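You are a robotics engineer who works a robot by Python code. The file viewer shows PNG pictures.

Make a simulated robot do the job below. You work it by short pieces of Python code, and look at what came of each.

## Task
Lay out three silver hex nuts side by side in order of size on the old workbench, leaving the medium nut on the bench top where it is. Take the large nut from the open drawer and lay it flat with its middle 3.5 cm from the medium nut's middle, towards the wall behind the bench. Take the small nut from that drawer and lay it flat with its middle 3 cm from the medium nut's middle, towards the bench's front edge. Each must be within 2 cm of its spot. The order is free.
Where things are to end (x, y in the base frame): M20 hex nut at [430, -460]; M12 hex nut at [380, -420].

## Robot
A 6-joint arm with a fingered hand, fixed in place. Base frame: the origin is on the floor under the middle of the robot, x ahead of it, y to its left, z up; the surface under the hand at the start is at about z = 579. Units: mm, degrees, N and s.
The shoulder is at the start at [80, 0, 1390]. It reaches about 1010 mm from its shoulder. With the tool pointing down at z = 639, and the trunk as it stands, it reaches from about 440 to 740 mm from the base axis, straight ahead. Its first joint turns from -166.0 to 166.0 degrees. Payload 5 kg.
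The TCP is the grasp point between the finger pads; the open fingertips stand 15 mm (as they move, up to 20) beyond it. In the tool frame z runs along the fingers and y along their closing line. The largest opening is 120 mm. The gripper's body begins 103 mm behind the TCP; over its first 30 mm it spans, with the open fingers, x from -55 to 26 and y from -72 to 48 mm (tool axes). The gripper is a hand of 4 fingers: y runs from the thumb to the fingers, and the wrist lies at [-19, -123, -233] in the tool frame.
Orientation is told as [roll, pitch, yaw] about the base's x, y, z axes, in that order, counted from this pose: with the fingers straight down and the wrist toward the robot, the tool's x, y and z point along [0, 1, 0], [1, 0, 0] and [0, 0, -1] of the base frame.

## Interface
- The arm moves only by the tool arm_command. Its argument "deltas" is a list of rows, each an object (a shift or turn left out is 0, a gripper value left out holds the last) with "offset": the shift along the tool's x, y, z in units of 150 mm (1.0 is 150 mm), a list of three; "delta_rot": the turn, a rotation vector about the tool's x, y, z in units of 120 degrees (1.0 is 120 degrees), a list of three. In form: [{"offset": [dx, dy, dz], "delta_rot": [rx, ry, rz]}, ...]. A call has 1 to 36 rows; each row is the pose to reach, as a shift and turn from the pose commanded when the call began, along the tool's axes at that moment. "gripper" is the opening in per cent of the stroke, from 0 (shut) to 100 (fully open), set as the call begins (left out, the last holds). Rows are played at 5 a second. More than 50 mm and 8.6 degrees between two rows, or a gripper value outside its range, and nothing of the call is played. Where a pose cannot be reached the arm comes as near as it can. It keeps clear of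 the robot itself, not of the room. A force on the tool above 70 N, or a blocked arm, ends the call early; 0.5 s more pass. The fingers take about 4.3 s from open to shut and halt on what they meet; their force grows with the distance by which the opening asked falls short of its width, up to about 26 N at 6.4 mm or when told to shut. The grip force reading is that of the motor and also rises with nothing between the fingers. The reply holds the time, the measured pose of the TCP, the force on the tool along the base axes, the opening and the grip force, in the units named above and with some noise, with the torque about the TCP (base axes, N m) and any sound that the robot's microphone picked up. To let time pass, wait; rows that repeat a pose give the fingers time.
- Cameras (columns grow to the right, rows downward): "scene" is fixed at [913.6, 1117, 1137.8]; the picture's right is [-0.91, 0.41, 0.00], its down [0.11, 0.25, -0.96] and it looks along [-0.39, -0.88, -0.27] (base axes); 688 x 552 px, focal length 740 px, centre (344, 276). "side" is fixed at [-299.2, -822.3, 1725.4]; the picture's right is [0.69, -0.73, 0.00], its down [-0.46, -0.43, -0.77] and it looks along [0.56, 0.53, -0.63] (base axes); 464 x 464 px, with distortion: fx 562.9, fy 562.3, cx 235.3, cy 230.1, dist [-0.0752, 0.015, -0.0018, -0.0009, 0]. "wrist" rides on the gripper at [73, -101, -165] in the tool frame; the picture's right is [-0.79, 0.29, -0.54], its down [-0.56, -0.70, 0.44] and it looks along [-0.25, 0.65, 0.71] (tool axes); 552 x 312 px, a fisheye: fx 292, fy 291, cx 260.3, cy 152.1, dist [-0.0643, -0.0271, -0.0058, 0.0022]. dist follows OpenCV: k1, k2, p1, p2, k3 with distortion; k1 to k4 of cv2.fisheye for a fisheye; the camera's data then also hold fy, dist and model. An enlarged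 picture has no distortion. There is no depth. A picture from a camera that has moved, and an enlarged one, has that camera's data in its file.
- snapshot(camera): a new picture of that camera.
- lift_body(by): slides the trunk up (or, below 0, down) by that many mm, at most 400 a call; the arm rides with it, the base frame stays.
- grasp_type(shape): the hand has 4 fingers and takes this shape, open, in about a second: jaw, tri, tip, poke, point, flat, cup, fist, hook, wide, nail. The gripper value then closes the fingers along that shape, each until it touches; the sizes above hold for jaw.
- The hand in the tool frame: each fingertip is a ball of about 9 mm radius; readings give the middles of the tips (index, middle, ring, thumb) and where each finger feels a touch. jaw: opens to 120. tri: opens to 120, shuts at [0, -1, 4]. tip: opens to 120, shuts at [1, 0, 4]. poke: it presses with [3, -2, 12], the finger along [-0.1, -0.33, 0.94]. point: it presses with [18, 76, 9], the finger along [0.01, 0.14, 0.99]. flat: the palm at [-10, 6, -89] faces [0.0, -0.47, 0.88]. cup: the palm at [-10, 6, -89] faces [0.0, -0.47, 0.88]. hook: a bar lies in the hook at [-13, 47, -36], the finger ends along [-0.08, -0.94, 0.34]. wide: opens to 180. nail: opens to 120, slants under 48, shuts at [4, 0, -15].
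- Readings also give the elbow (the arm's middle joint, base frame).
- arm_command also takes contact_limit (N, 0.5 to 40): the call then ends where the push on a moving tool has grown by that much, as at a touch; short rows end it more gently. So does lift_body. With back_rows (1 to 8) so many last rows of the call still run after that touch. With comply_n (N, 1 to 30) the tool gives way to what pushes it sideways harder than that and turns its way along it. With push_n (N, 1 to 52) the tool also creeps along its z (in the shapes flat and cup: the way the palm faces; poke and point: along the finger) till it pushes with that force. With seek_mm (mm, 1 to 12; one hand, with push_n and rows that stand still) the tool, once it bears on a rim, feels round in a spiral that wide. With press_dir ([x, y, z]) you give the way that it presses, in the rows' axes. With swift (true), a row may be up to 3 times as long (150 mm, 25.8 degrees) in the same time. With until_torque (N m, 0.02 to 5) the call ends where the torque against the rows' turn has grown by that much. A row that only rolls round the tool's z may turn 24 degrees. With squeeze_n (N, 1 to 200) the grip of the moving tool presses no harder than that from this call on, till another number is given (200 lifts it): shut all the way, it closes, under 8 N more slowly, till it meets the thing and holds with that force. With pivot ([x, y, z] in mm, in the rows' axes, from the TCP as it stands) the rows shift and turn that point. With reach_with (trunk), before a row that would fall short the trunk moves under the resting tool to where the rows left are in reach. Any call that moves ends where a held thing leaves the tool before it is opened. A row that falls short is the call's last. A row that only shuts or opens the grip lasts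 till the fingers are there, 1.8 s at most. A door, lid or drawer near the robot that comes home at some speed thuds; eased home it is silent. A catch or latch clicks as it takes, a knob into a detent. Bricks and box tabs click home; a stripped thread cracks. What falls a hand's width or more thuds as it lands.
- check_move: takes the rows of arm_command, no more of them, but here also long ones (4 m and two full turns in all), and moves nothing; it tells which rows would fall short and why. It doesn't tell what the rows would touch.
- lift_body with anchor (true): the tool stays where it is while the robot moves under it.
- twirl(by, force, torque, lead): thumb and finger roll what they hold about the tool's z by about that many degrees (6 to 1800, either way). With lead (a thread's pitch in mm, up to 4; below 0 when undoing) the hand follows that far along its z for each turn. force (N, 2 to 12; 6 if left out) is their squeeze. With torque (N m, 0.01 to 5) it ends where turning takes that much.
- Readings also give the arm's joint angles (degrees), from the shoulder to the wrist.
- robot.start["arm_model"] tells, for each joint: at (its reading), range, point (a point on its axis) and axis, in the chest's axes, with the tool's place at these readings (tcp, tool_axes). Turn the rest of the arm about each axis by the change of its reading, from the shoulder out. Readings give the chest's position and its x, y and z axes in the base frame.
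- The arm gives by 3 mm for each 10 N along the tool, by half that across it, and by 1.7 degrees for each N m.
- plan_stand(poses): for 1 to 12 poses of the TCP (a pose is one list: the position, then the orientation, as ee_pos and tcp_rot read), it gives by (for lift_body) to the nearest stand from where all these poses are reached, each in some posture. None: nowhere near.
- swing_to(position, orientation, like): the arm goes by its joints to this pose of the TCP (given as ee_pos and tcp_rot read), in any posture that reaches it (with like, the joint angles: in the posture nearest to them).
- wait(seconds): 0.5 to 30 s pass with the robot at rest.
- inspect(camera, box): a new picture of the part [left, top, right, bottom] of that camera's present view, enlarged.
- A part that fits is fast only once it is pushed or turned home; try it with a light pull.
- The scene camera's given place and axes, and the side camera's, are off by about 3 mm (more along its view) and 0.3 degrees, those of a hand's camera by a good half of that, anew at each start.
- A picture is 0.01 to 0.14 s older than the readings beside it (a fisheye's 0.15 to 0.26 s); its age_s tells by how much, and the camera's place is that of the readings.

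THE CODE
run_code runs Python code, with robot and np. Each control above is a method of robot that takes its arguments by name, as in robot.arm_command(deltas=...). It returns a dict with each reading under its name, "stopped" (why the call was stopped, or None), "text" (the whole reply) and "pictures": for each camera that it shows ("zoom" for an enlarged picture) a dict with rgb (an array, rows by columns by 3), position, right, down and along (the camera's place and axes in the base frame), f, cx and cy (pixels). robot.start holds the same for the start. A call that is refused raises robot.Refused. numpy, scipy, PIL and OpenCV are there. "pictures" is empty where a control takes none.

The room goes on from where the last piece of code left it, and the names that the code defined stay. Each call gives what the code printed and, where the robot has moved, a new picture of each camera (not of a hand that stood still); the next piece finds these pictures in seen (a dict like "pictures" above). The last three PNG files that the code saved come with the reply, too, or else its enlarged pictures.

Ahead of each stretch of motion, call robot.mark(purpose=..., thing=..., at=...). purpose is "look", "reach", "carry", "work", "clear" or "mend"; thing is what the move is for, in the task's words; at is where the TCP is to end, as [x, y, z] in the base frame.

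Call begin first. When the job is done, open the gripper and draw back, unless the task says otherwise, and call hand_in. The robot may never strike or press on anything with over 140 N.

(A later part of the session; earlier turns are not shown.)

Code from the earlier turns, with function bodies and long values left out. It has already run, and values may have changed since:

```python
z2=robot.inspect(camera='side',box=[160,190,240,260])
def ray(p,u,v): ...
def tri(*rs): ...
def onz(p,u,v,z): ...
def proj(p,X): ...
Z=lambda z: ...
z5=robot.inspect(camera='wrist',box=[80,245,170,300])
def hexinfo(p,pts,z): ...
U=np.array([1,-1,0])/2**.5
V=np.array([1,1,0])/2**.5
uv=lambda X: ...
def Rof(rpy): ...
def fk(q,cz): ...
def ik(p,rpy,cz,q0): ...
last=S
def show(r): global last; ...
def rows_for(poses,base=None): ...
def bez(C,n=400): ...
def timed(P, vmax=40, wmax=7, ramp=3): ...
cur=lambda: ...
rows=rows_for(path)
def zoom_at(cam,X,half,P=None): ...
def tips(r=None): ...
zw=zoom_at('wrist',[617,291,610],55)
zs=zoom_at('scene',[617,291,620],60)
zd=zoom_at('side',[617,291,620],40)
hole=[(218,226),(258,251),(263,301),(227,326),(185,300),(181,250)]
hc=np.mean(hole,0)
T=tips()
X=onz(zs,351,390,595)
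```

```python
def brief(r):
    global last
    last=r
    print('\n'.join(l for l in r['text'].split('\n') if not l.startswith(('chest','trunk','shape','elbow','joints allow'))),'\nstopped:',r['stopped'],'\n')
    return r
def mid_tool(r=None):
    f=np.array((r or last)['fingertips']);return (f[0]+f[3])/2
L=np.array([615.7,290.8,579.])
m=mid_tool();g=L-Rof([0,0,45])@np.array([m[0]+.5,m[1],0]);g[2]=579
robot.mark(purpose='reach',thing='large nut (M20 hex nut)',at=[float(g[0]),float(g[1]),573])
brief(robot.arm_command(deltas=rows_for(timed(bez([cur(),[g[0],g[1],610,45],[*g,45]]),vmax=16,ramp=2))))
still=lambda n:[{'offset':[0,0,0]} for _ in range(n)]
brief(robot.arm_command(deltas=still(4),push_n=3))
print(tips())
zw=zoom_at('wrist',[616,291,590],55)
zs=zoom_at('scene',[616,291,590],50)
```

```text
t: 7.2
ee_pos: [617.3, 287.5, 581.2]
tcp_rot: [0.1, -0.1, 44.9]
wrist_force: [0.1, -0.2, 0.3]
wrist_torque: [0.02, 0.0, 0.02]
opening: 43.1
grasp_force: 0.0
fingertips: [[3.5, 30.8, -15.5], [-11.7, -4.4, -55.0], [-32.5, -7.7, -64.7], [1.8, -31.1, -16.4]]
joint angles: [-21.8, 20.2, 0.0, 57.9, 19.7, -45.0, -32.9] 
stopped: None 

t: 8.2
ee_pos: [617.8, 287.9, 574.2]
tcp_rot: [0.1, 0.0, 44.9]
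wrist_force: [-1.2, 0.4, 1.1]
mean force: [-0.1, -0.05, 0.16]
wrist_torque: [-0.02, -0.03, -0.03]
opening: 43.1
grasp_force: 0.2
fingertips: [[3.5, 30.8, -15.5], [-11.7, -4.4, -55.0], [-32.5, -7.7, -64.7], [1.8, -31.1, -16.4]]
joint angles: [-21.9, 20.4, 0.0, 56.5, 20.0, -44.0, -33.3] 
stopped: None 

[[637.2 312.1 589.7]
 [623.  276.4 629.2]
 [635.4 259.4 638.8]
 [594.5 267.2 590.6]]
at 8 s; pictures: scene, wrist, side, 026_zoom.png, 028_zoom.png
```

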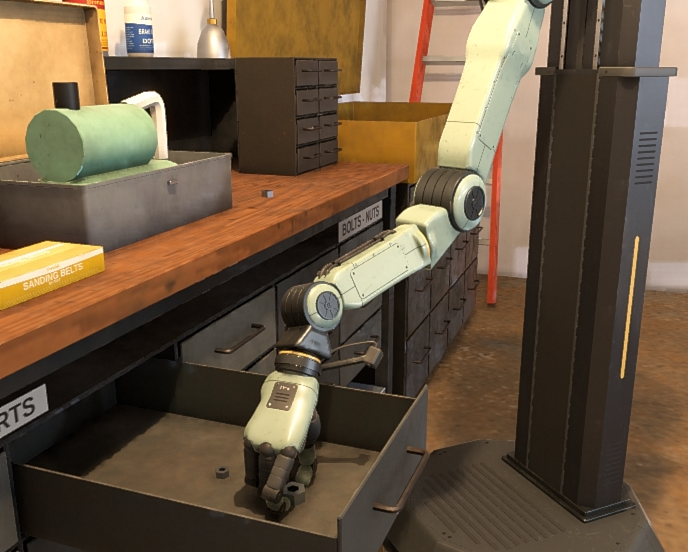

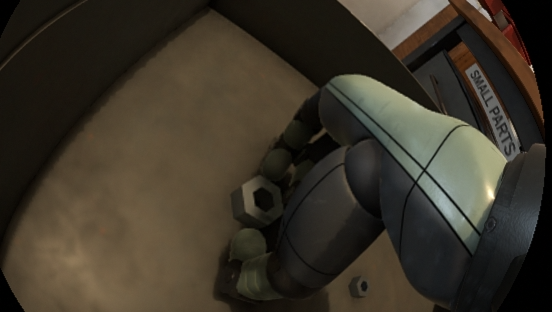

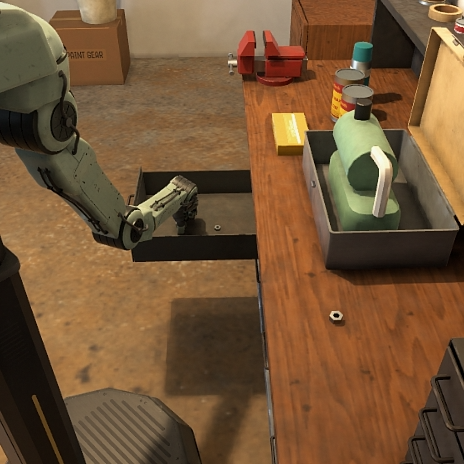

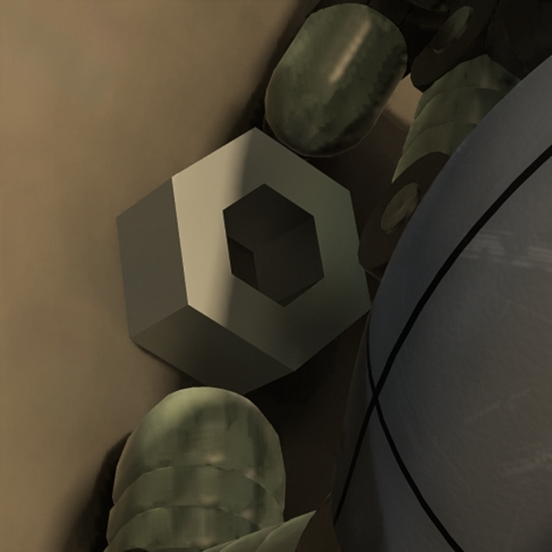

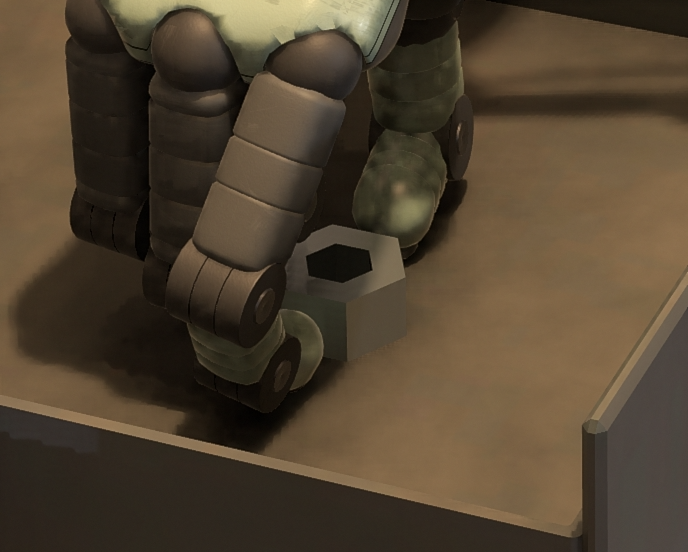

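```python
zsm=Z(robot.inspect(camera='wrist',box=[338,266,380,308]))
robot.mark(purpose='reach',thing='large nut (M20 hex nut)',at=[float(g[0]),float(g[1]),573])
brief(robot.arm_command(deltas=still(1),gripper=0,squeeze_n=6,push_n=3))
print(tips())
zw=zoom_at('wrist',[616,291,590],55)
zs=zoom_at('scene',[616,291,590],50)
```

```text
t: 10.3
ee_pos: [618.9, 288.4, 573.1]
tcp_rot: [0.1, -0.1, 44.9]
wrist_force: [0.1, -0.7, 2.3]
wrist_torque: [0.03, 0.01, -0.04]
opening: 25.0
grasp_force: 5.9
fingertips: [[4.4, 21.0, -15.3], [-12.1, -3.9, -68.3], [-33.0, -6.5, -76.5], [2.3, -22.8, -16.9]]
touch: [[2.8, 14.7, -13.7], -, -, [3.0, -16.4, -16.3]]
joint angles: [-21.8, 20.6, 0.0, 56.1, 20.2, -43.7, -33.6] 
stopped: None 

[[630.7 306.3 588.4]
 [624.7 276.9 641.4]
 [637.6 260.2 649.5]
 [601.1 273.9 590. ]]
at 10 s; pictures: scene, wrist, side, 030_zoom.png, 033_zoom.png, 035_zoom.png
```

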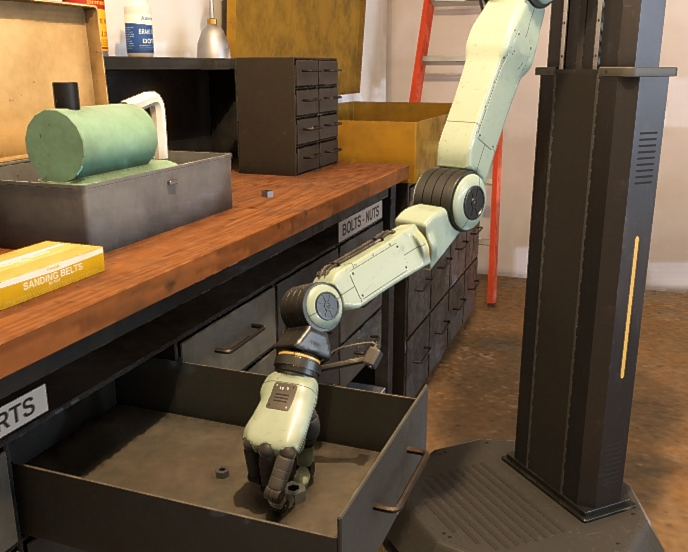

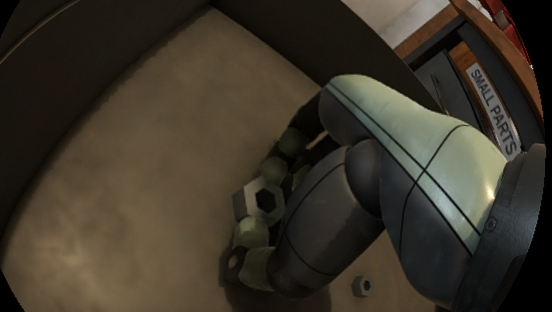

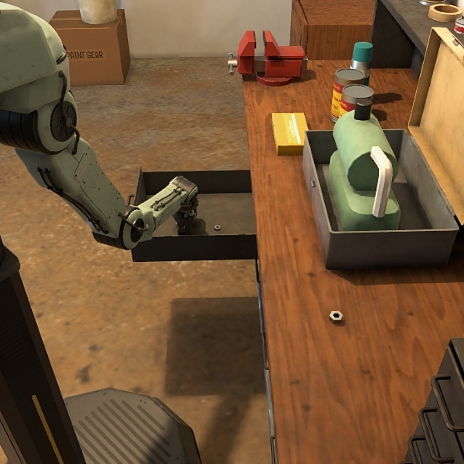

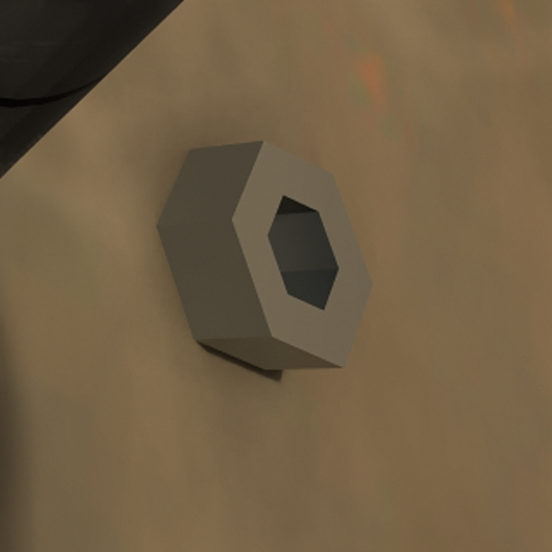

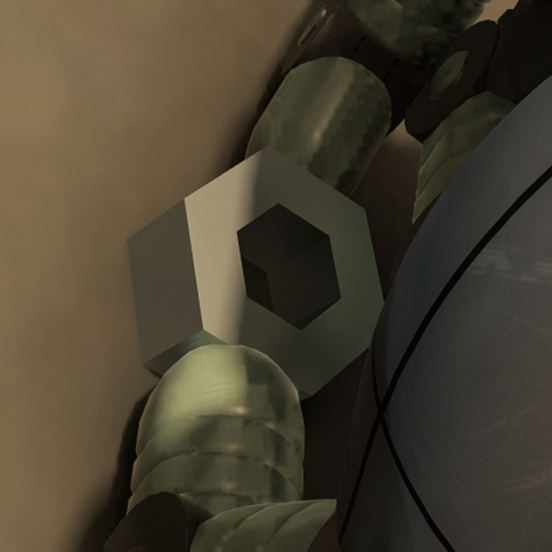

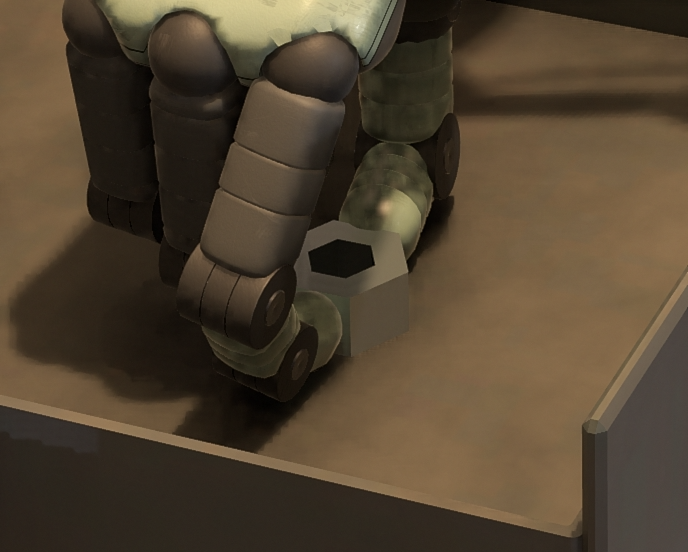

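```python
grip_z=last['ee_pos'][2]
print('small',hexinfo(zsm,[(264,141),(333,173),(372,286),(343,367),(272,336),(232,219)],589))
xy=lambda u,v:(u*U+v*V)[:2]
W=lambda u,v,z,y:[*xy(u,v),z,y]
for cz in (1460,1500,1540):
    q=np.array(last['joint angles']);print(cz)
    for p,r in timed(bez([W(233,641,930,45),W(450,430,950,45),W(450,-28,950,45),W(632,-28,930,45),W(632,-28,890,45)]))[::2]:
        q,e=ik(p,r,cz,q);print(uv(p),q,round(e,1))
```

```text
small (array([681.9, 196.2, 589. ]), array([10.3, 10.5, 10.2, 10.2, 10.3, 10.2]), 'corner dir', np.float64(20.3))
1460
[237.6 636.5 930.4] [-21.3  18.5   0.   91.   14.5 -75.4 -23. ] 0.0
[271.3 598.  933.5] [-15.8  15.9   0.   95.3  17.4 -78.5 -27.7] 0.0
[314.4 534.4 937.3] [ -7.   12.1   0.  101.4  21.9 -83.3 -34.6] 0.0
[350.7 466.5 940.2] [  2.5   8.9  -0.  106.3  26.4 -88.4 -41.9] 0.0
[382.4 396.4 942.1] [ 12.9   6.6  -0.  109.5  30.7 -93.7 -49.6] 0.0
[411.5 325.1 943.2] [ 23.7   5.9  -0.  110.6  34.6 -99.3 -57.7] 0.0
[439.8 253.5 943.2] [  34.6    6.9    0.   109.3   37.7 -104.8  -65.8] 0.0
[469.  182.2 942. ] [  44.6    9.8    0.   105.3   39.7 -109.6  -73.9] 0.0
[501.2 112.4 939.1] [  53.2   14.7    0.    98.1   40.3 -112.9  -82. ] 0.0
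[539.8  46.1 933.2] [  59.9   21.5   -0.    86.9   39.4 -113.5  -90.3] 0.0
[590.7  -9.6 920.1] [  63.9   31.1   -0.    69.    37.1 -109.4  -99.1] 0.0
[630.4 -27.9 896.1] [  64.3   39.5    0.    50.    35.4 -101.1 -105.9] 0.0
1500
[237.6 636.5 930.4] [-21.3  17.5  -0.   85.7  15.  -69.3 -24.7] 0.0
[271.3 598.  933.5] [-15.8  14.8   0.   90.1  17.9 -72.4 -29.7] 0.0
[314.4 534.4 937.3] [ -7.   10.8   0.   96.3  22.3 -77.4 -37.1] 0.0
[350.7 466.5 940.2] [  2.5   7.4   0.  101.2  26.6 -82.5 -44.8] 0.0
[382.4 396.4 942.1] [ 12.9   5.1   0.  104.4  30.6 -88.  -53. ] 0.0
[411.5 325.1 943.2] [ 23.7   4.3   0.  105.6  34.2 -93.8 -61.4] 0.0
[439.8 253.5 943.2] [ 34.6   5.3   0.  104.3  36.9 -99.6 -69.9] 0.0
[469.  182.2 942. ] [  44.6    8.4    0.   100.3   38.4 -104.6  -78.2] 0.0
[501.2 112.4 939.1] [  53.2   13.4   -0.    93.1   38.8 -108.   -86.3] 0.0
[539.8  46.1 933.2] [  59.9   20.6   -0.    81.5   37.8 -108.6  -94.5] 0.0
[590.7  -9.6 920.1] [  63.9   31.1   -0.    62.3   35.9 -104.  -103.2] 0.0
[630.4 -27.9 896.1] [  64.3   41.5    0.    39.4   34.7  -94.  -110.9] 0.0
1540
[237.6 636.5 930.4] [-21.3  17.2   0.   79.5  15.7 -62.9 -26.6] 0.0
[271.3 598.  933.5] [-15.8  14.3   0.   84.1  18.7 -66.3 -31.8] 0.0
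[314.4 534.4 937.3] [ -7.   10.1  -0.   90.5  23.  -71.4 -39.7] 0.0
[350.7 466.5 940.2] [  2.5   6.5  -0.   95.5  27.1 -76.7 -47.8] 0.0
[382.4 396.4 942.1] [ 12.9   4.1  -0.   98.8  30.9 -82.3 -56.4] 0.0
[411.5 325.1 943.2] [ 23.7   3.3   0.   99.9  34.1 -88.3 -65.2] 0.0
[439.8 253.5 943.2] [ 34.6   4.4  -0.   98.7  36.4 -94.3 -73.9] 0.0
[469.  182.2 942. ] [ 44.6   7.5   0.   94.6  37.6 -99.4 -82.3] 0.0
[501.2 112.4 939.1] [  53.2   12.7    0.    87.2   37.6 -102.9  -90.5] 0.0
[539.8  46.1 933.2] [  59.9   20.4    0.    75.2   36.7 -103.3  -98.6] 0.0
[590.7  -9.6 920.1] [  63.9   32.    -0.    54.    35.1  -98.  -107.6] 0.0
[630.4 -27.9 896.1] [  64.3   50.5   -0.    14.    35.2  -80.5 -120.3] 0.0
at 10 s; pictures: none, as the robot has not moved
```

```python
robot.mark(purpose='carry',thing='large nut (M20 hex nut)',at=[430,-468,853])
c=cur()
zs_=[8,16,24,36,56,84,114,144,168,182,187]
brief(robot.arm_command(deltas=rows_for([([c[0],c[1],c[2]+d],[0,0,45]) for d in zs_])))
if last['stopped'] is None and last['opening']>20:
    brief(robot.lift_body(by=180))
    zw=zoom_at('wrist',tips()[[0,3]].mean(0),55)
    zd=zoom_at('side',[402,-442,872],30)
    zs=zoom_at('scene',tips()[[0,3]].mean(0),50)
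    path=timed(bez([cur(),W(430,400,955,35),W(440,-50,955,30),W(635,-28,950,42),W(635,-28,880,42)]),vmax=36)
    rows=rows_for(path);print(len(rows),robot.check_move(deltas=rows)['text'])
    q=np.array(last['joint angles'])
    for p,r in path[::2]:
        q,e=ik(p,r,last['chest position'][2],q);print(uv(p),round(r[2]),q,round(e,1))
```

```text
t: 12.1
ee_pos: [618.2, 290.0, 696.4]
tcp_rot: [-0.1, 0.1, 45.2]
wrist_force: [-0.2, -1.0, 0.2]
wrist_torque: [0.01, 0.02, -0.02]
opening: 13.6
grasp_force: 0.1
fingertips: [[4.7, 15.1, -13.9], [-11.1, -4.5, -56.9], [-31.8, -9.1, -66.5], [3.2, -19.3, -16.7]]
joint angles: [-22.1, 17.6, 0.0, 81.4, 15.1, -65.1, -25.4]
stopped in row 8: the held thing left the tool; the commanded pose is now the measured one 
stopped: stopped in row 8: the held thing left the tool; the commanded pose is now the measured one
at 12 s; pictures: scene, wrist, side
```

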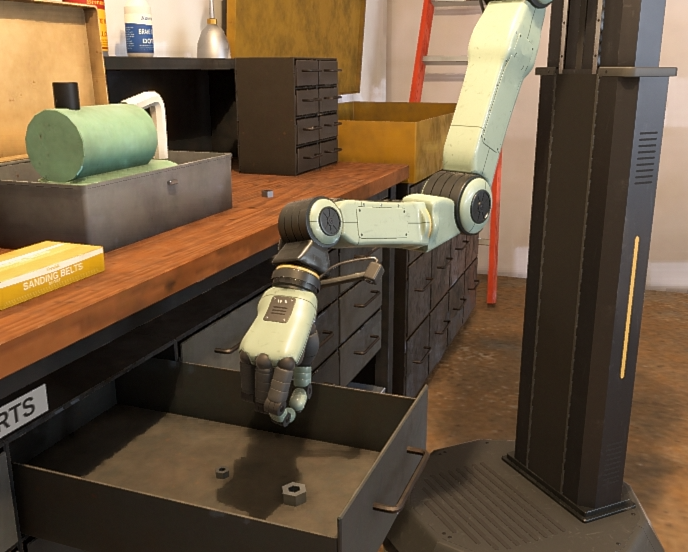

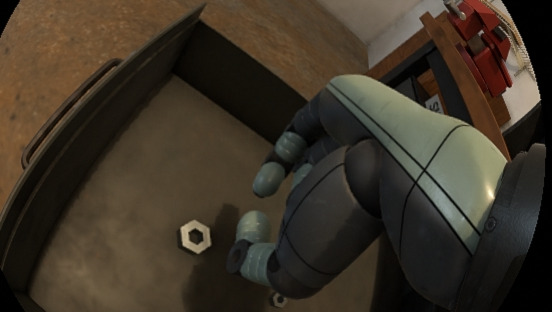

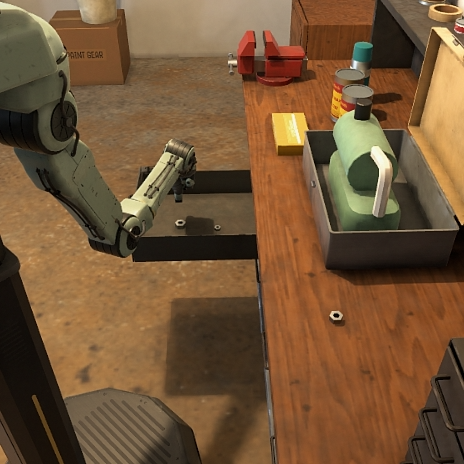

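```python
zw=zoom_at('wrist',[616,291,590],35)
zs=zoom_at('scene',[616,291,590],30)
zt=zoom_at('wrist',tips()[[0,3]].mean(0),65)
```

```text
at 12 s; pictures: 040_zoom.png, 042_zoom.png, 044_zoom.png
```

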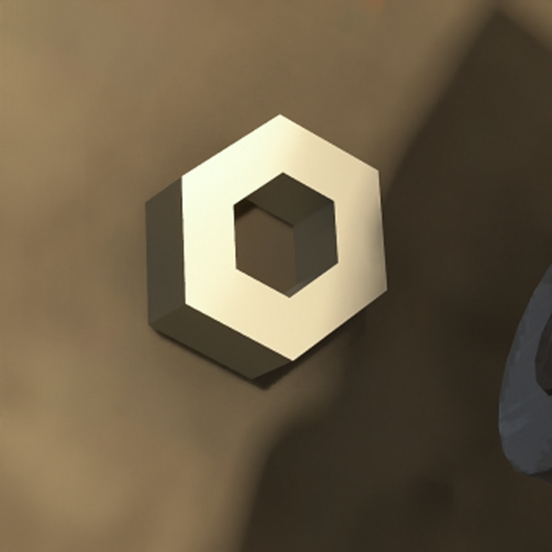

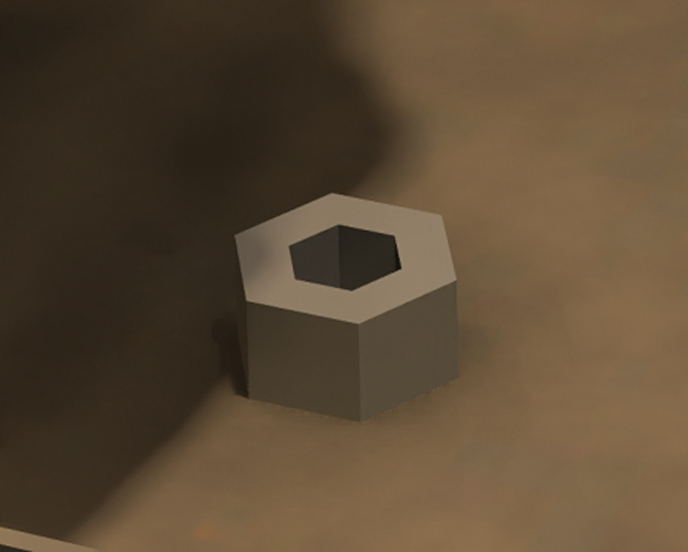

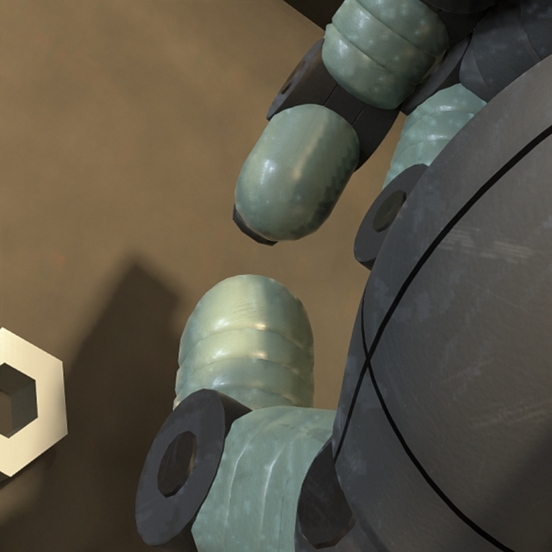

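```python
print(hexinfo(zw,[(280,114),(378,170),(387,290),(293,360),(186,304),(183,176)],595))
print(hexinfo(zs,[(332,193),(442,215),(456,280),(359,323),(246,301),(235,235)],595))
L=np.array([615.3,290.6,579.])
robot.mark(purpose='mend',thing='large nut (M20 hex nut)',at=[616,290,593])
brief(robot.grasp_type(shape='tip'))
g=L-Rof([0,0,45])@np.array([1,0,0])
brief(robot.arm_command(deltas=rows_for(timed(bez([cur(),[g[0],g[1],650,45],[g[0],g[1],614,45]]),vmax=8,ramp=2)),gripper=37))
print(tips())
zw=zoom_at('wrist',[616,291,598],55)
zs=zoom_at('scene',[616,291,600],50)
```

```text
(array([613. , 294.4, 595. ]), array([17.6, 17.6, 17.6, 17.6, 17.7, 17.5]), 'corner dir', np.float64(16.0))
(array([616.9, 292.9, 595. ]), array([17.5, 17.6, 17.4, 17.3, 17.7, 17.5]), 'corner dir', np.float64(16.0))
t: 13.4
ee_pos: [618.5, 290.1, 696.2]
tcp_rot: [0.0, 0.2, 45.2]
wrist_force: [-0.2, 0.5, 0.3]
wrist_torque: [-0.01, 0.02, -0.01]
opening: 117.3
grasp_force: 0.0
fingertips: [[-0.2, 67.8, 3.9], [-11.4, -4.1, -54.8], [-32.8, -9.4, -65.8], [0.1, -67.2, 2.1]]
joint angles: [-22.0, 17.7, 0.0, 81.3, 15.1, -65.2, -25.4] 
stopped: None 

t: 16.4
ee_pos: [616.1, 288.9, 615.7]
tcp_rot: [0.0, 0.2, 45.2]
wrist_force: [0.5, 0.6, -0.8]
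wrist_torque: [0.01, 0.01, 0.01]
opening: 44.8
grasp_force: 0.1
fingertips: [[0.8, 30.4, 5.2], [-11.6, -4.4, -56.4], [-32.7, -9.3, -64.9], [0.8, -33.5, 3.6]]
joint angles: [-22.2, 18.3, 0.0, 66.8, 17.4, -51.8, -29.8] 
stopped: None 

[[636.9 311.  610.4]
 [621.4 277.7 672.1]
 [632.9 259.4 680.6]
 [591.9 265.7 612.2]]
at 16 s; pictures: scene, wrist, side, 048_zoom.png, 050_zoom.png
```

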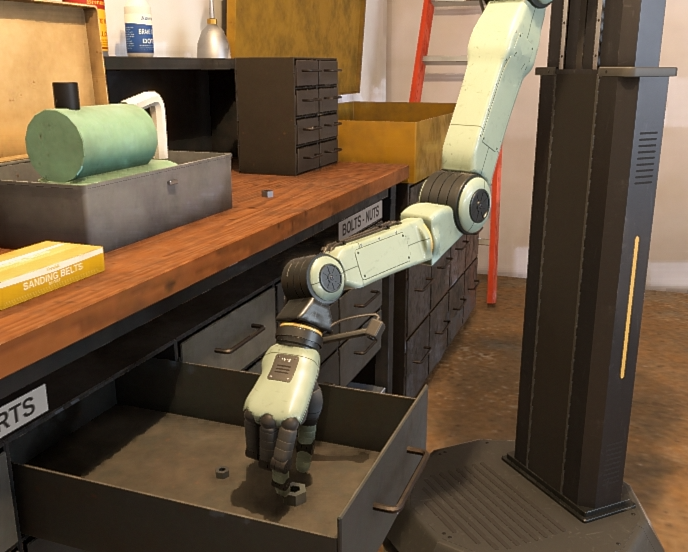

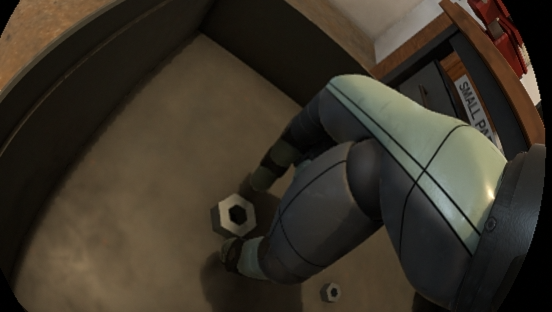

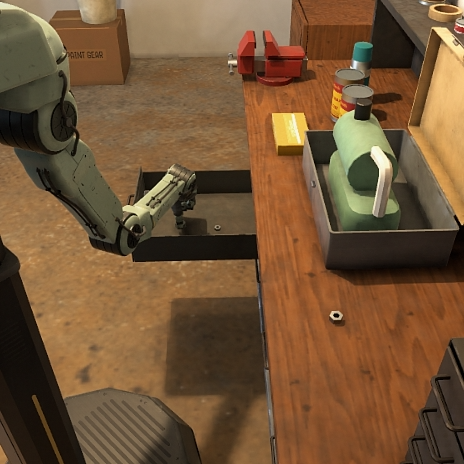

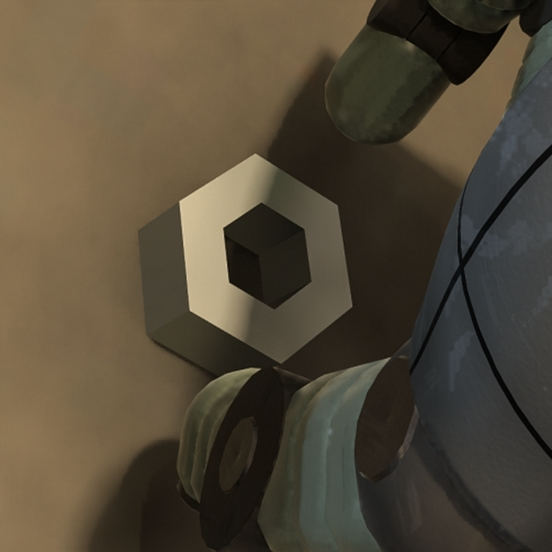

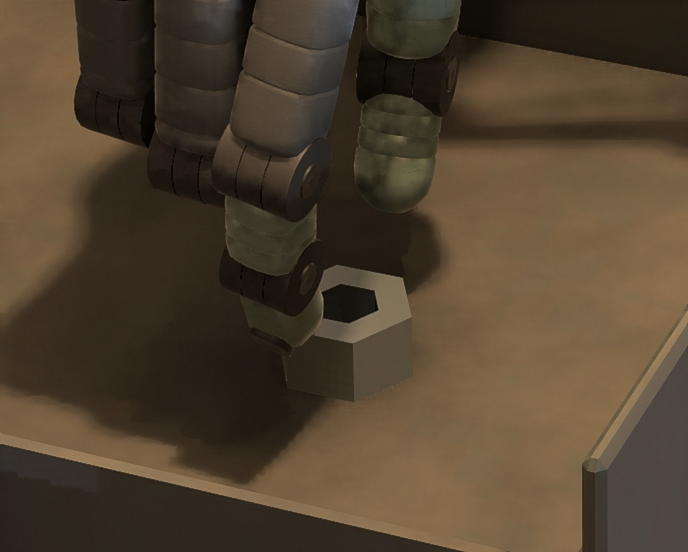

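```python
print(hexinfo(zw,[(255,153),(338,205),(352,307),(279,364),(190,310),(180,201)],595))
print(proj(zw,tips()[[0,3]]),proj(zs,tips()[[0,3]]))
c=cur();e=c+[0.8,3.3,-20.3,0];e[3]=45.5
brief(robot.arm_command(deltas=rows_for(timed(bez([c,[e[0],e[1],c[2]-6,45.5],e]),vmax=7,ramp=2)),contact_limit=4))
print(tips())
brief(robot.arm_command(deltas=still(1),gripper=0,squeeze_n=14))
print(tips())
grip_z=last['ee_pos'][2]
zw=zoom_at('wrist',[616,291,590],55)
zs=zoom_at('scene',[616,291,595],45)
```

```text
(array([614.5, 292.2, 595. ]), array([17.7, 17.8, 17.6, 17.7, 17.6, 17.5]), 'corner dir', np.float64(15.6))
[[381.   94.4]
 [258.7 440.2]] [[290.3 303. ]
 [399.3 164.5]]
t: 17.8
ee_pos: [617.0, 293.8, 594.4]
tcp_rot: [0.2, -0.3, 45.3]
wrist_force: [-1.0, -0.3, 2.5]
wrist_torque: [-0.05, 0.11, -0.05]
opening: 45.2
grasp_force: 0.1
fingertips: [[0.8, 30.4, 5.2], [-11.6, -4.4, -56.4], [-32.7, -9.3, -64.9], [0.8, -33.5, 3.6]]
touch: [-, -, -, [5.0, -37.0, 15.3]]
joint angles: [-22.4, 19.5, 0.0, 61.3, 18.8, -47.4, -31.4] 
stopped: None 

[[637.8 316.  589.4]
 [622.1 282.2 650.7]
 [633.6 263.8 659.1]
 [592.9 270.6 590.6]]
t: 19.5
ee_pos: [617.3, 293.7, 594.4]
tcp_rot: [0.2, -0.2, 45.3]
wrist_force: [-0.4, -2.5, 3.8]
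mean force: [-0.64, -0.7, 3.81]
wrist_torque: [-0.07, 0.09, 0.01]
opening: 24.4
grasp_force: 13.8
fingertips: [[2.4, 19.9, 5.6], [-11.0, -5.1, -62.4], [-33.0, -6.8, -70.7], [-0.2, -24.1, 4.2]]
touch: [[1.8, 15.2, 5.1], -, -, [1.6, -18.9, 7.7]]
joint angles: [-22.4, 19.6, 0.0, 61.2, 18.8, -47.4, -31.4] 
stopped: None 

[[629.6 309.6 588.9]
 [621.5 282.  656.7]
 [636.  265.3 665. ]
 [600.5 276.4 590.1]]
at 20 s; pictures: scene, wrist, side, 055_zoom.png, 057_zoom.png
```

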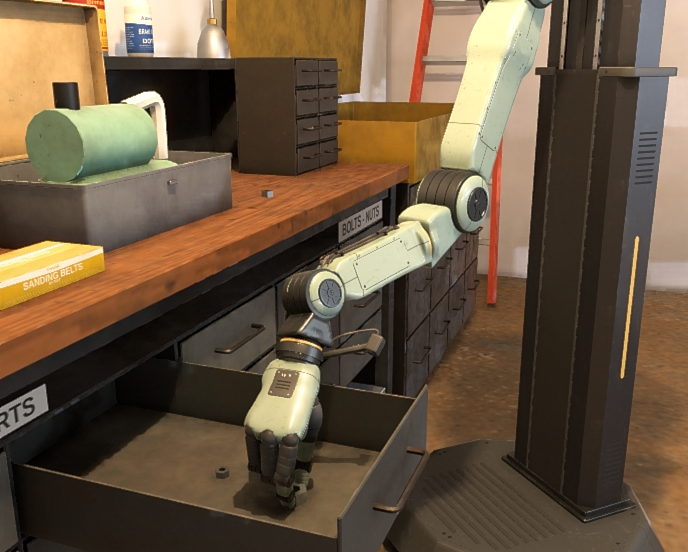

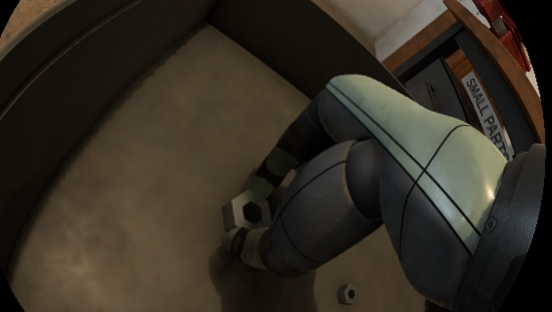

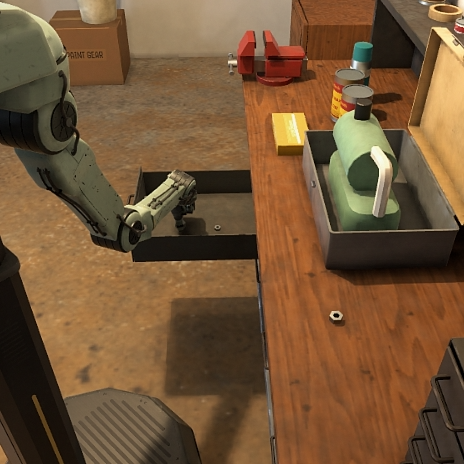

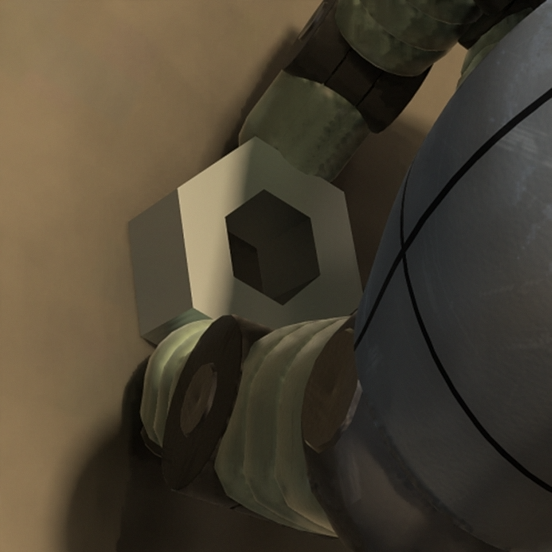

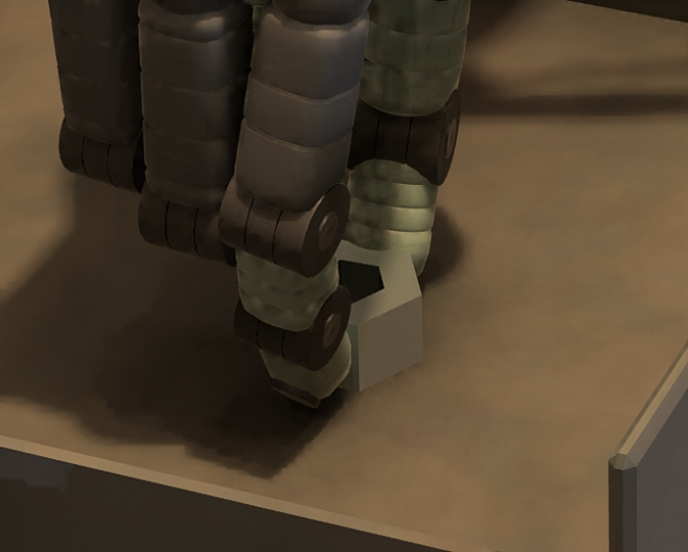

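```python
robot.mark(purpose='carry',thing='large nut (M20 hex nut)',at=[429,-467,873])
w0=Z(robot.inspect(camera='wrist',box=[190,160,300,270]))
lift=lambda ds:[{'offset':[0,0,-d/150]} for d in ds]
brief(robot.arm_command(deltas=lift([4,11,19,27,35,43,51,57,60])))
w1=Z(robot.inspect(camera='wrist',box=[190,160,300,270]))
zs=zoom_at('scene',tips()[[0,3]].mean(0),45)
```

```text
t: 21.7
ee_pos: [617.3, 293.3, 654.1]
tcp_rot: [0.2, -0.3, 45.3]
wrist_force: [-0.1, 0.6, -0.8]
wrist_torque: [0.0, 0.01, 0.02]
opening: 23.8
grasp_force: 14.6
fingertips: [[2.4, 19.9, 5.6], [-11.4, -3.5, -69.4], [-33.5, -4.0, -78.5], [0.0, -23.2, 4.9]]
touch: [[1.6, 13.6, 4.7], -, -, [-0.3, -16.1, 4.0]]
joint angles: [-22.4, 17.6, 0.0, 74.3, 16.3, -57.9, -27.2] 
stopped: None
at 22 s; pictures: scene, wrist, side, 059_zoom.png, 061_zoom.png, 063_zoom.png
```

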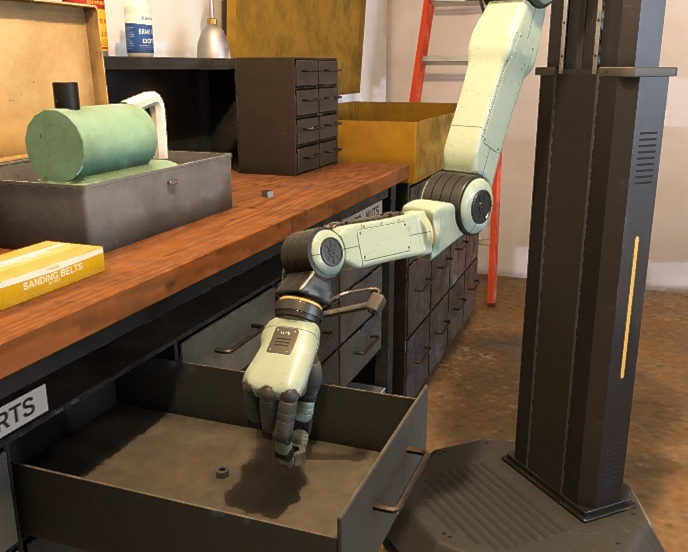

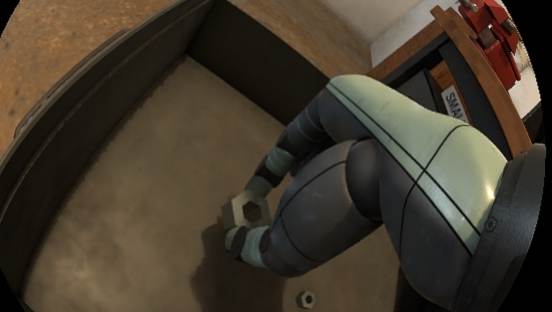

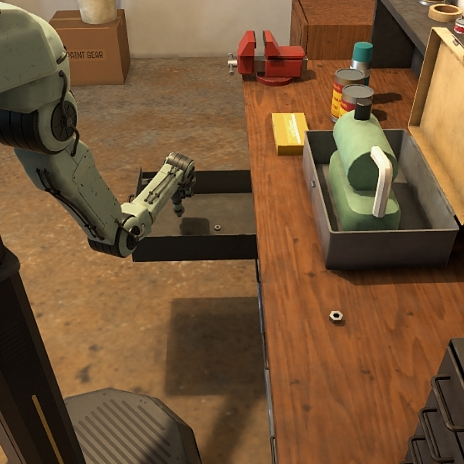

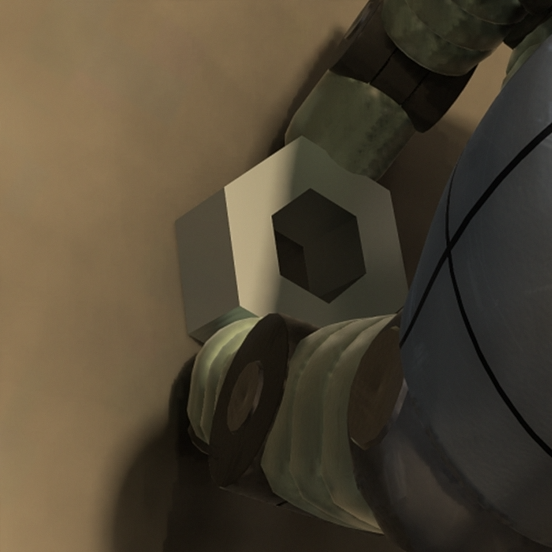

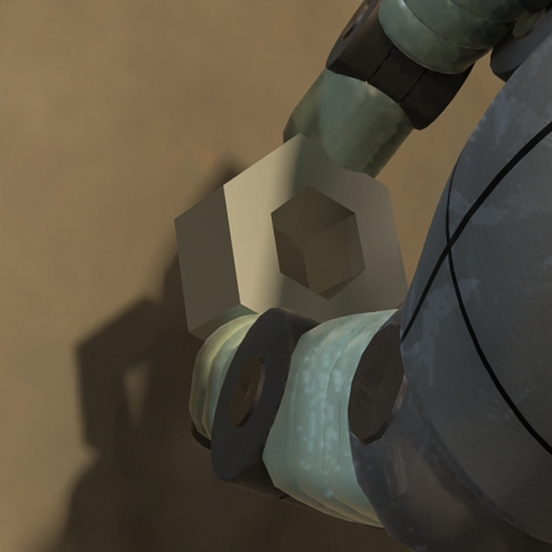

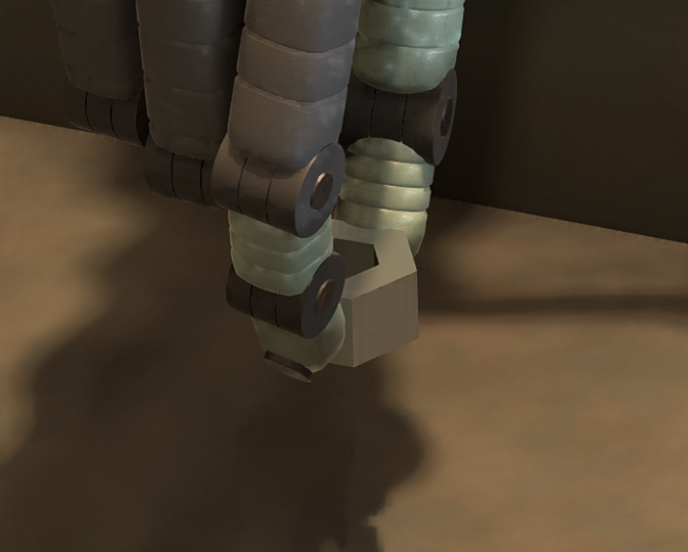

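```python
zsm2=Z(robot.inspect(camera='wrist',box=[288,276,324,312]))
brief(robot.lift_body(by=200))
w2=Z(robot.inspect(camera='wrist',box=[190,160,300,270]))
path=timed(bez([cur(),W(260,590,990,43),W(450,380,990,35),W(440,-50,990,32),W(632,-28,980,42),W(632,-28,905,42)]),vmax=36)
rows=rows_for(path);print(len(rows),robot.check_move(deltas=rows)['text'])
q=np.array(last['joint angles'])
for p,r in path[::2]:
    q,e=ik(p,r,last['chest position'][2],q);print(uv(p),round(r[2]),q,round(e,1))
```

```text
t: 24.7
ee_pos: [618.2, 293.5, 852.5]
tcp_rot: [0.2, -0.3, 45.3]
wrist_force: [0.4, 0.7, -0.4]
wrist_torque: [0.0, -0.01, 0.01]
opening: 24.3
grasp_force: 14.0
fingertips: [[2.4, 19.9, 5.6], [-11.4, -3.5, -69.4], [-33.5, -4.0, -78.5], [0.6, -22.7, 3.8]]
touch: [[1.7, 14.2, 5.4], -, -, [1.2, -16.4, 3.9]]
joint angles: [-22.3, 17.7, 0.0, 74.1, 16.4, -57.8, -27.4] 
stopped: None 

28 every row is in reach
fingertips at the last pose, as now bent (base frame): [[439.0, -452.0, 903.0], [430.0, -477.0, 977.0], [443.0, -495.0, 986.0], [408.0, -482.0, 904.0]]
[230.9 642.5 857.7] 45 [-22.3  17.7  -0.   74.8  15.9 -58.8 -27.1] 0.0
[246.4 618.5 893.6] 44 [-19.7  15.2   0.   84.5  15.9 -66.2 -26.7] 0.0
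[277.9 568.4 928.9] 43 [-13.7  11.4  -0.   95.8  17.6 -74.5 -28.6] 0.0
[309.8 510.7 950. ] 41 [ -6.3   7.8  -0.  104.2  20.3 -80.8 -32.4] 0.0
[339.9 449.9 963.3] 40 [  2.3   4.8  -0.  110.3  23.8 -86.2 -37.5] 0.0
[368.3 387.3 972. ] 39 [ 12.    2.8  -0.  114.2  27.7 -91.3 -43.6] 0.0
[395.6 324.  977.4] 38 [ 22.4   2.1  -0.  116.   31.7 -96.4 -50.4] 0.0
[422.7 260.3 980.5] 37 [  32.8    3.     0.   115.5   35.3 -101.6  -57.5] 0.0
[450.4 196.9 981.5] 37 [  42.7    5.6    0.   112.5   38.1 -106.3  -64.7] 0.0
[479.9 134.3 980.4] 37 [  51.3    9.7    0.   107.    39.8 -110.   -71.8] 0.0
[513.2  73.7 976.4] 37 [  58.1   15.4   -0.    98.4   40.2 -112.   -79.3] 0.0
[553.5  18.3 967.5] 39 [  62.9   22.8    0.    85.6   39.3 -111.5  -87.6] 0.0
[604.5 -21.8 945.6] 41 [  64.9   32.6   -0.    65.8   37.1 -106.   -97.5] 0.0
[631.5 -28.  910.7] 42 [  64.5   38.9   -0.    48.5   35.6  -97.8 -104.8] 0.0
at 25 s; pictures: scene, wrist, side, 065_zoom.png, 067_zoom.png
```

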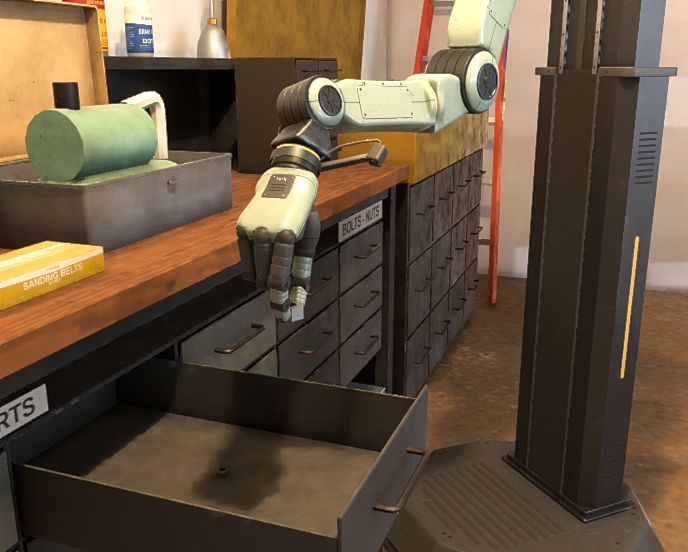

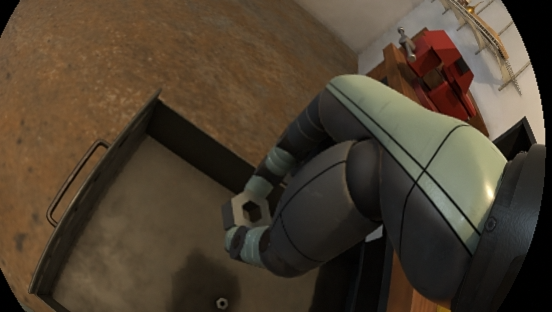

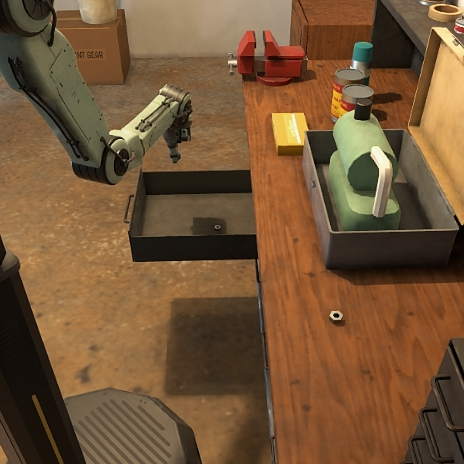

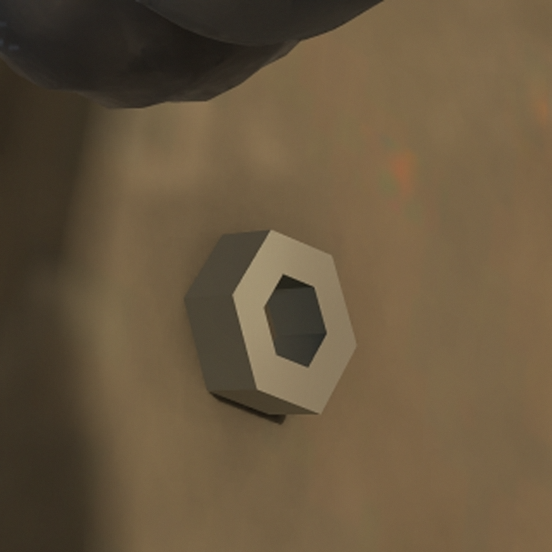

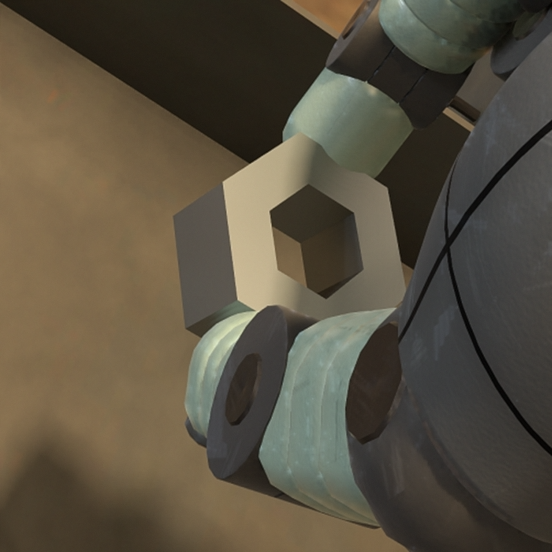

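```python
print('small',hexinfo(zsm2,[(271,230),(333,256),(357,344),(321,414),(257,390),(232,295)],589))
brief(robot.arm_command(deltas=rows))
M=np.array([402,-442.4,872])
zw=zoom_at('wrist',(M+tips()[[0,3]].mean(0))/2,60)
zs=zoom_at('scene',M+[10,-10,10],30)
zd=zoom_at('side',M+[10,-10,10],35)
```

```text
small (array([688.5, 193.9, 589. ]), array([10.7, 10.8, 10.6, 10.7, 10.8, 10.8]), 'corner dir', np.float64(20.8))
t: 30.6
ee_pos: [425.6, -465.8, 907.1]
tcp_rot: [0.1, -0.1, 41.9]
wrist_force: [0.1, -0.2, -1.3]
wrist_torque: [0.0, -0.01, -0.02]
opening: 24.1
grasp_force: 14.4
fingertips: [[2.4, 19.9, 5.6], [-11.4, -3.5, -69.4], [-33.5, -4.0, -78.5], [0.6, -22.7, 3.8]]
touch: [[1.9, 14.3, 5.2], -, -, [0.7, -15.9, 4.2]]
joint angles: [64.6, 38.9, 0.0, 47.9, 35.7, -97.4, -105.2] 
stopped: None
at 31 s; pictures: scene, wrist, side, 072_zoom.png, 074_zoom.png, 076_zoom.png
```

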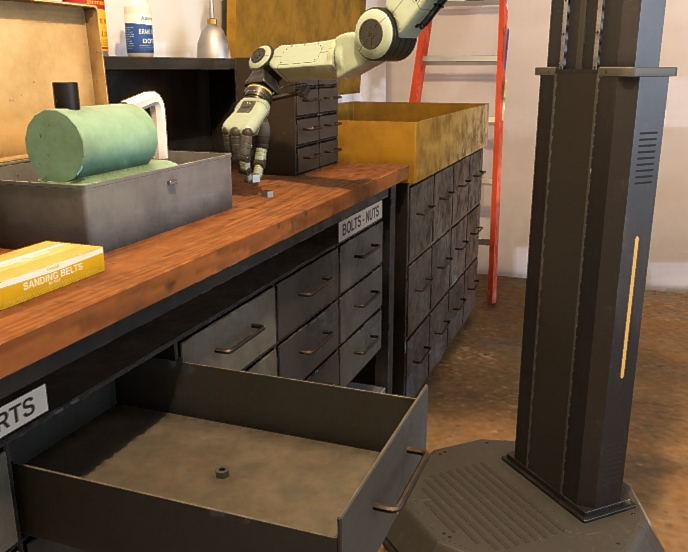

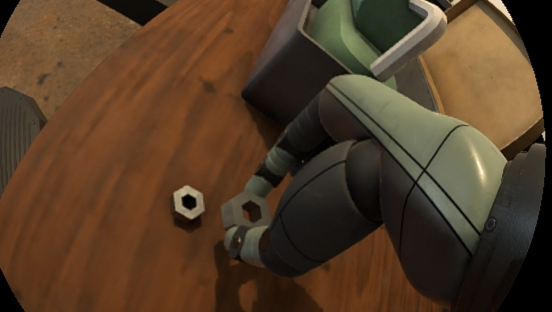

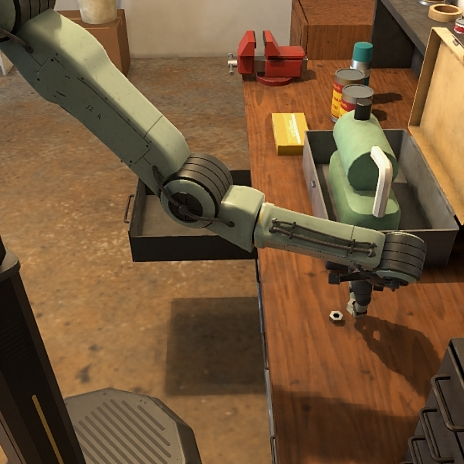

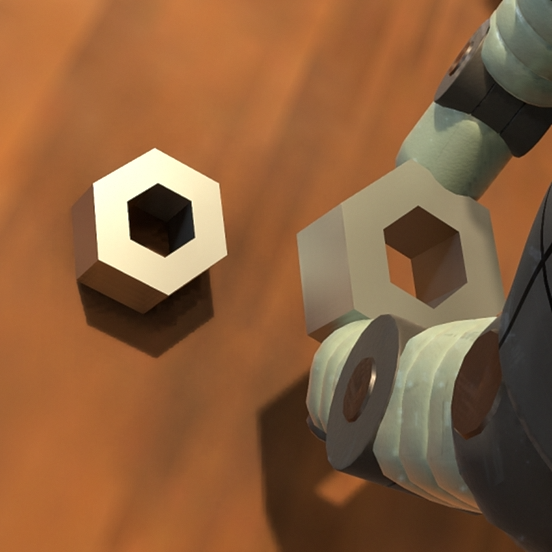

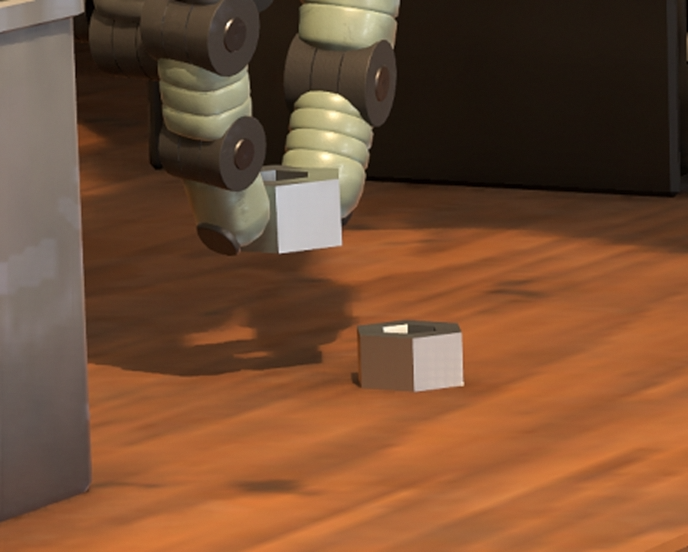

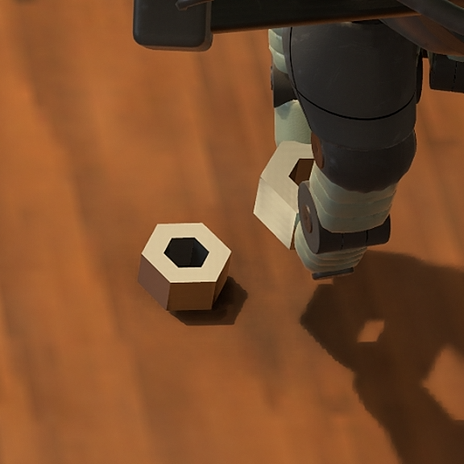

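```python
mh=[(155,148),(219,183),(228,254),(169,294),(98,258),(93,184)]
for z in (869,872,875):print(hexinfo(zw,mh,z))
Mt,e=tri(ray(zw,160.5,219.5),ray(zs,410,328),ray(zd,186,252));print(Mt,uv(Mt),e)
Mt2,e=tri(ray(zw,160.5,219.5),ray(zs,410,328));print(Mt2,uv(Mt2),e)
lh=[(419,206),(459,232),(467,282),(433,308),(391,281),(384,229)]
Lt,e=tri(ray(zw,*np.mean(lh,0)),ray(zs,276,175));print(Lt,uv(Lt),e)
print(hexinfo(zw,lh,908.5))
# near corner of large
C,e=tri(ray(zw,341,205),ray(zs,339,178),ray(zd,277,142));print('corner',C,uv(C),e)
C,e=tri(ray(zw,353,309),ray(zd,261,176));print('corner',C,uv(C),e)
```

```text
(array([ 399.3, -437.6,  869. ]), array([14. , 14.1, 14.2, 14. , 14.1, 14.1]), 'corner dir', np.float64(15.4))
(array([ 397.8, -438.2,  872. ]), array([13.8, 13.9, 14. , 13.8, 13.9, 13.9]), 'corner dir', np.float64(15.4))
(array([ 396.4, -438.9,  875. ]), array([13.6, 13.7, 13.8, 13.6, 13.7, 13.7]), 'corner dir', np.float64(15.4))
[ 400.7 -440.5  872.2] [594.8 -28.2 872.2] [3.8, 0.9, 3.0]
[ 400.  -438.8  871.8] [593.1 -27.5 871.8] [2.2, 2.2]
[ 425.3 -464.6  906.9] [629.3 -27.8 906.9] [1.2, 1.2]
(array([ 422.7, -464.4,  908.5]), array([8.8, 8.7, 8.8, 8.8, 8.7, 8.8]), 'corner dir', np.float64(12.1))
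corner [ 416.6 -453.1  909.9] [615.  -25.8 909.9] [5.9, 3.1, 9.0]
corner [ 387.  -470.6  939. ] [606.4 -59.2 939. ] [0.6, 0.6]
at 31 s; pictures: none, as the robot has not moved
```

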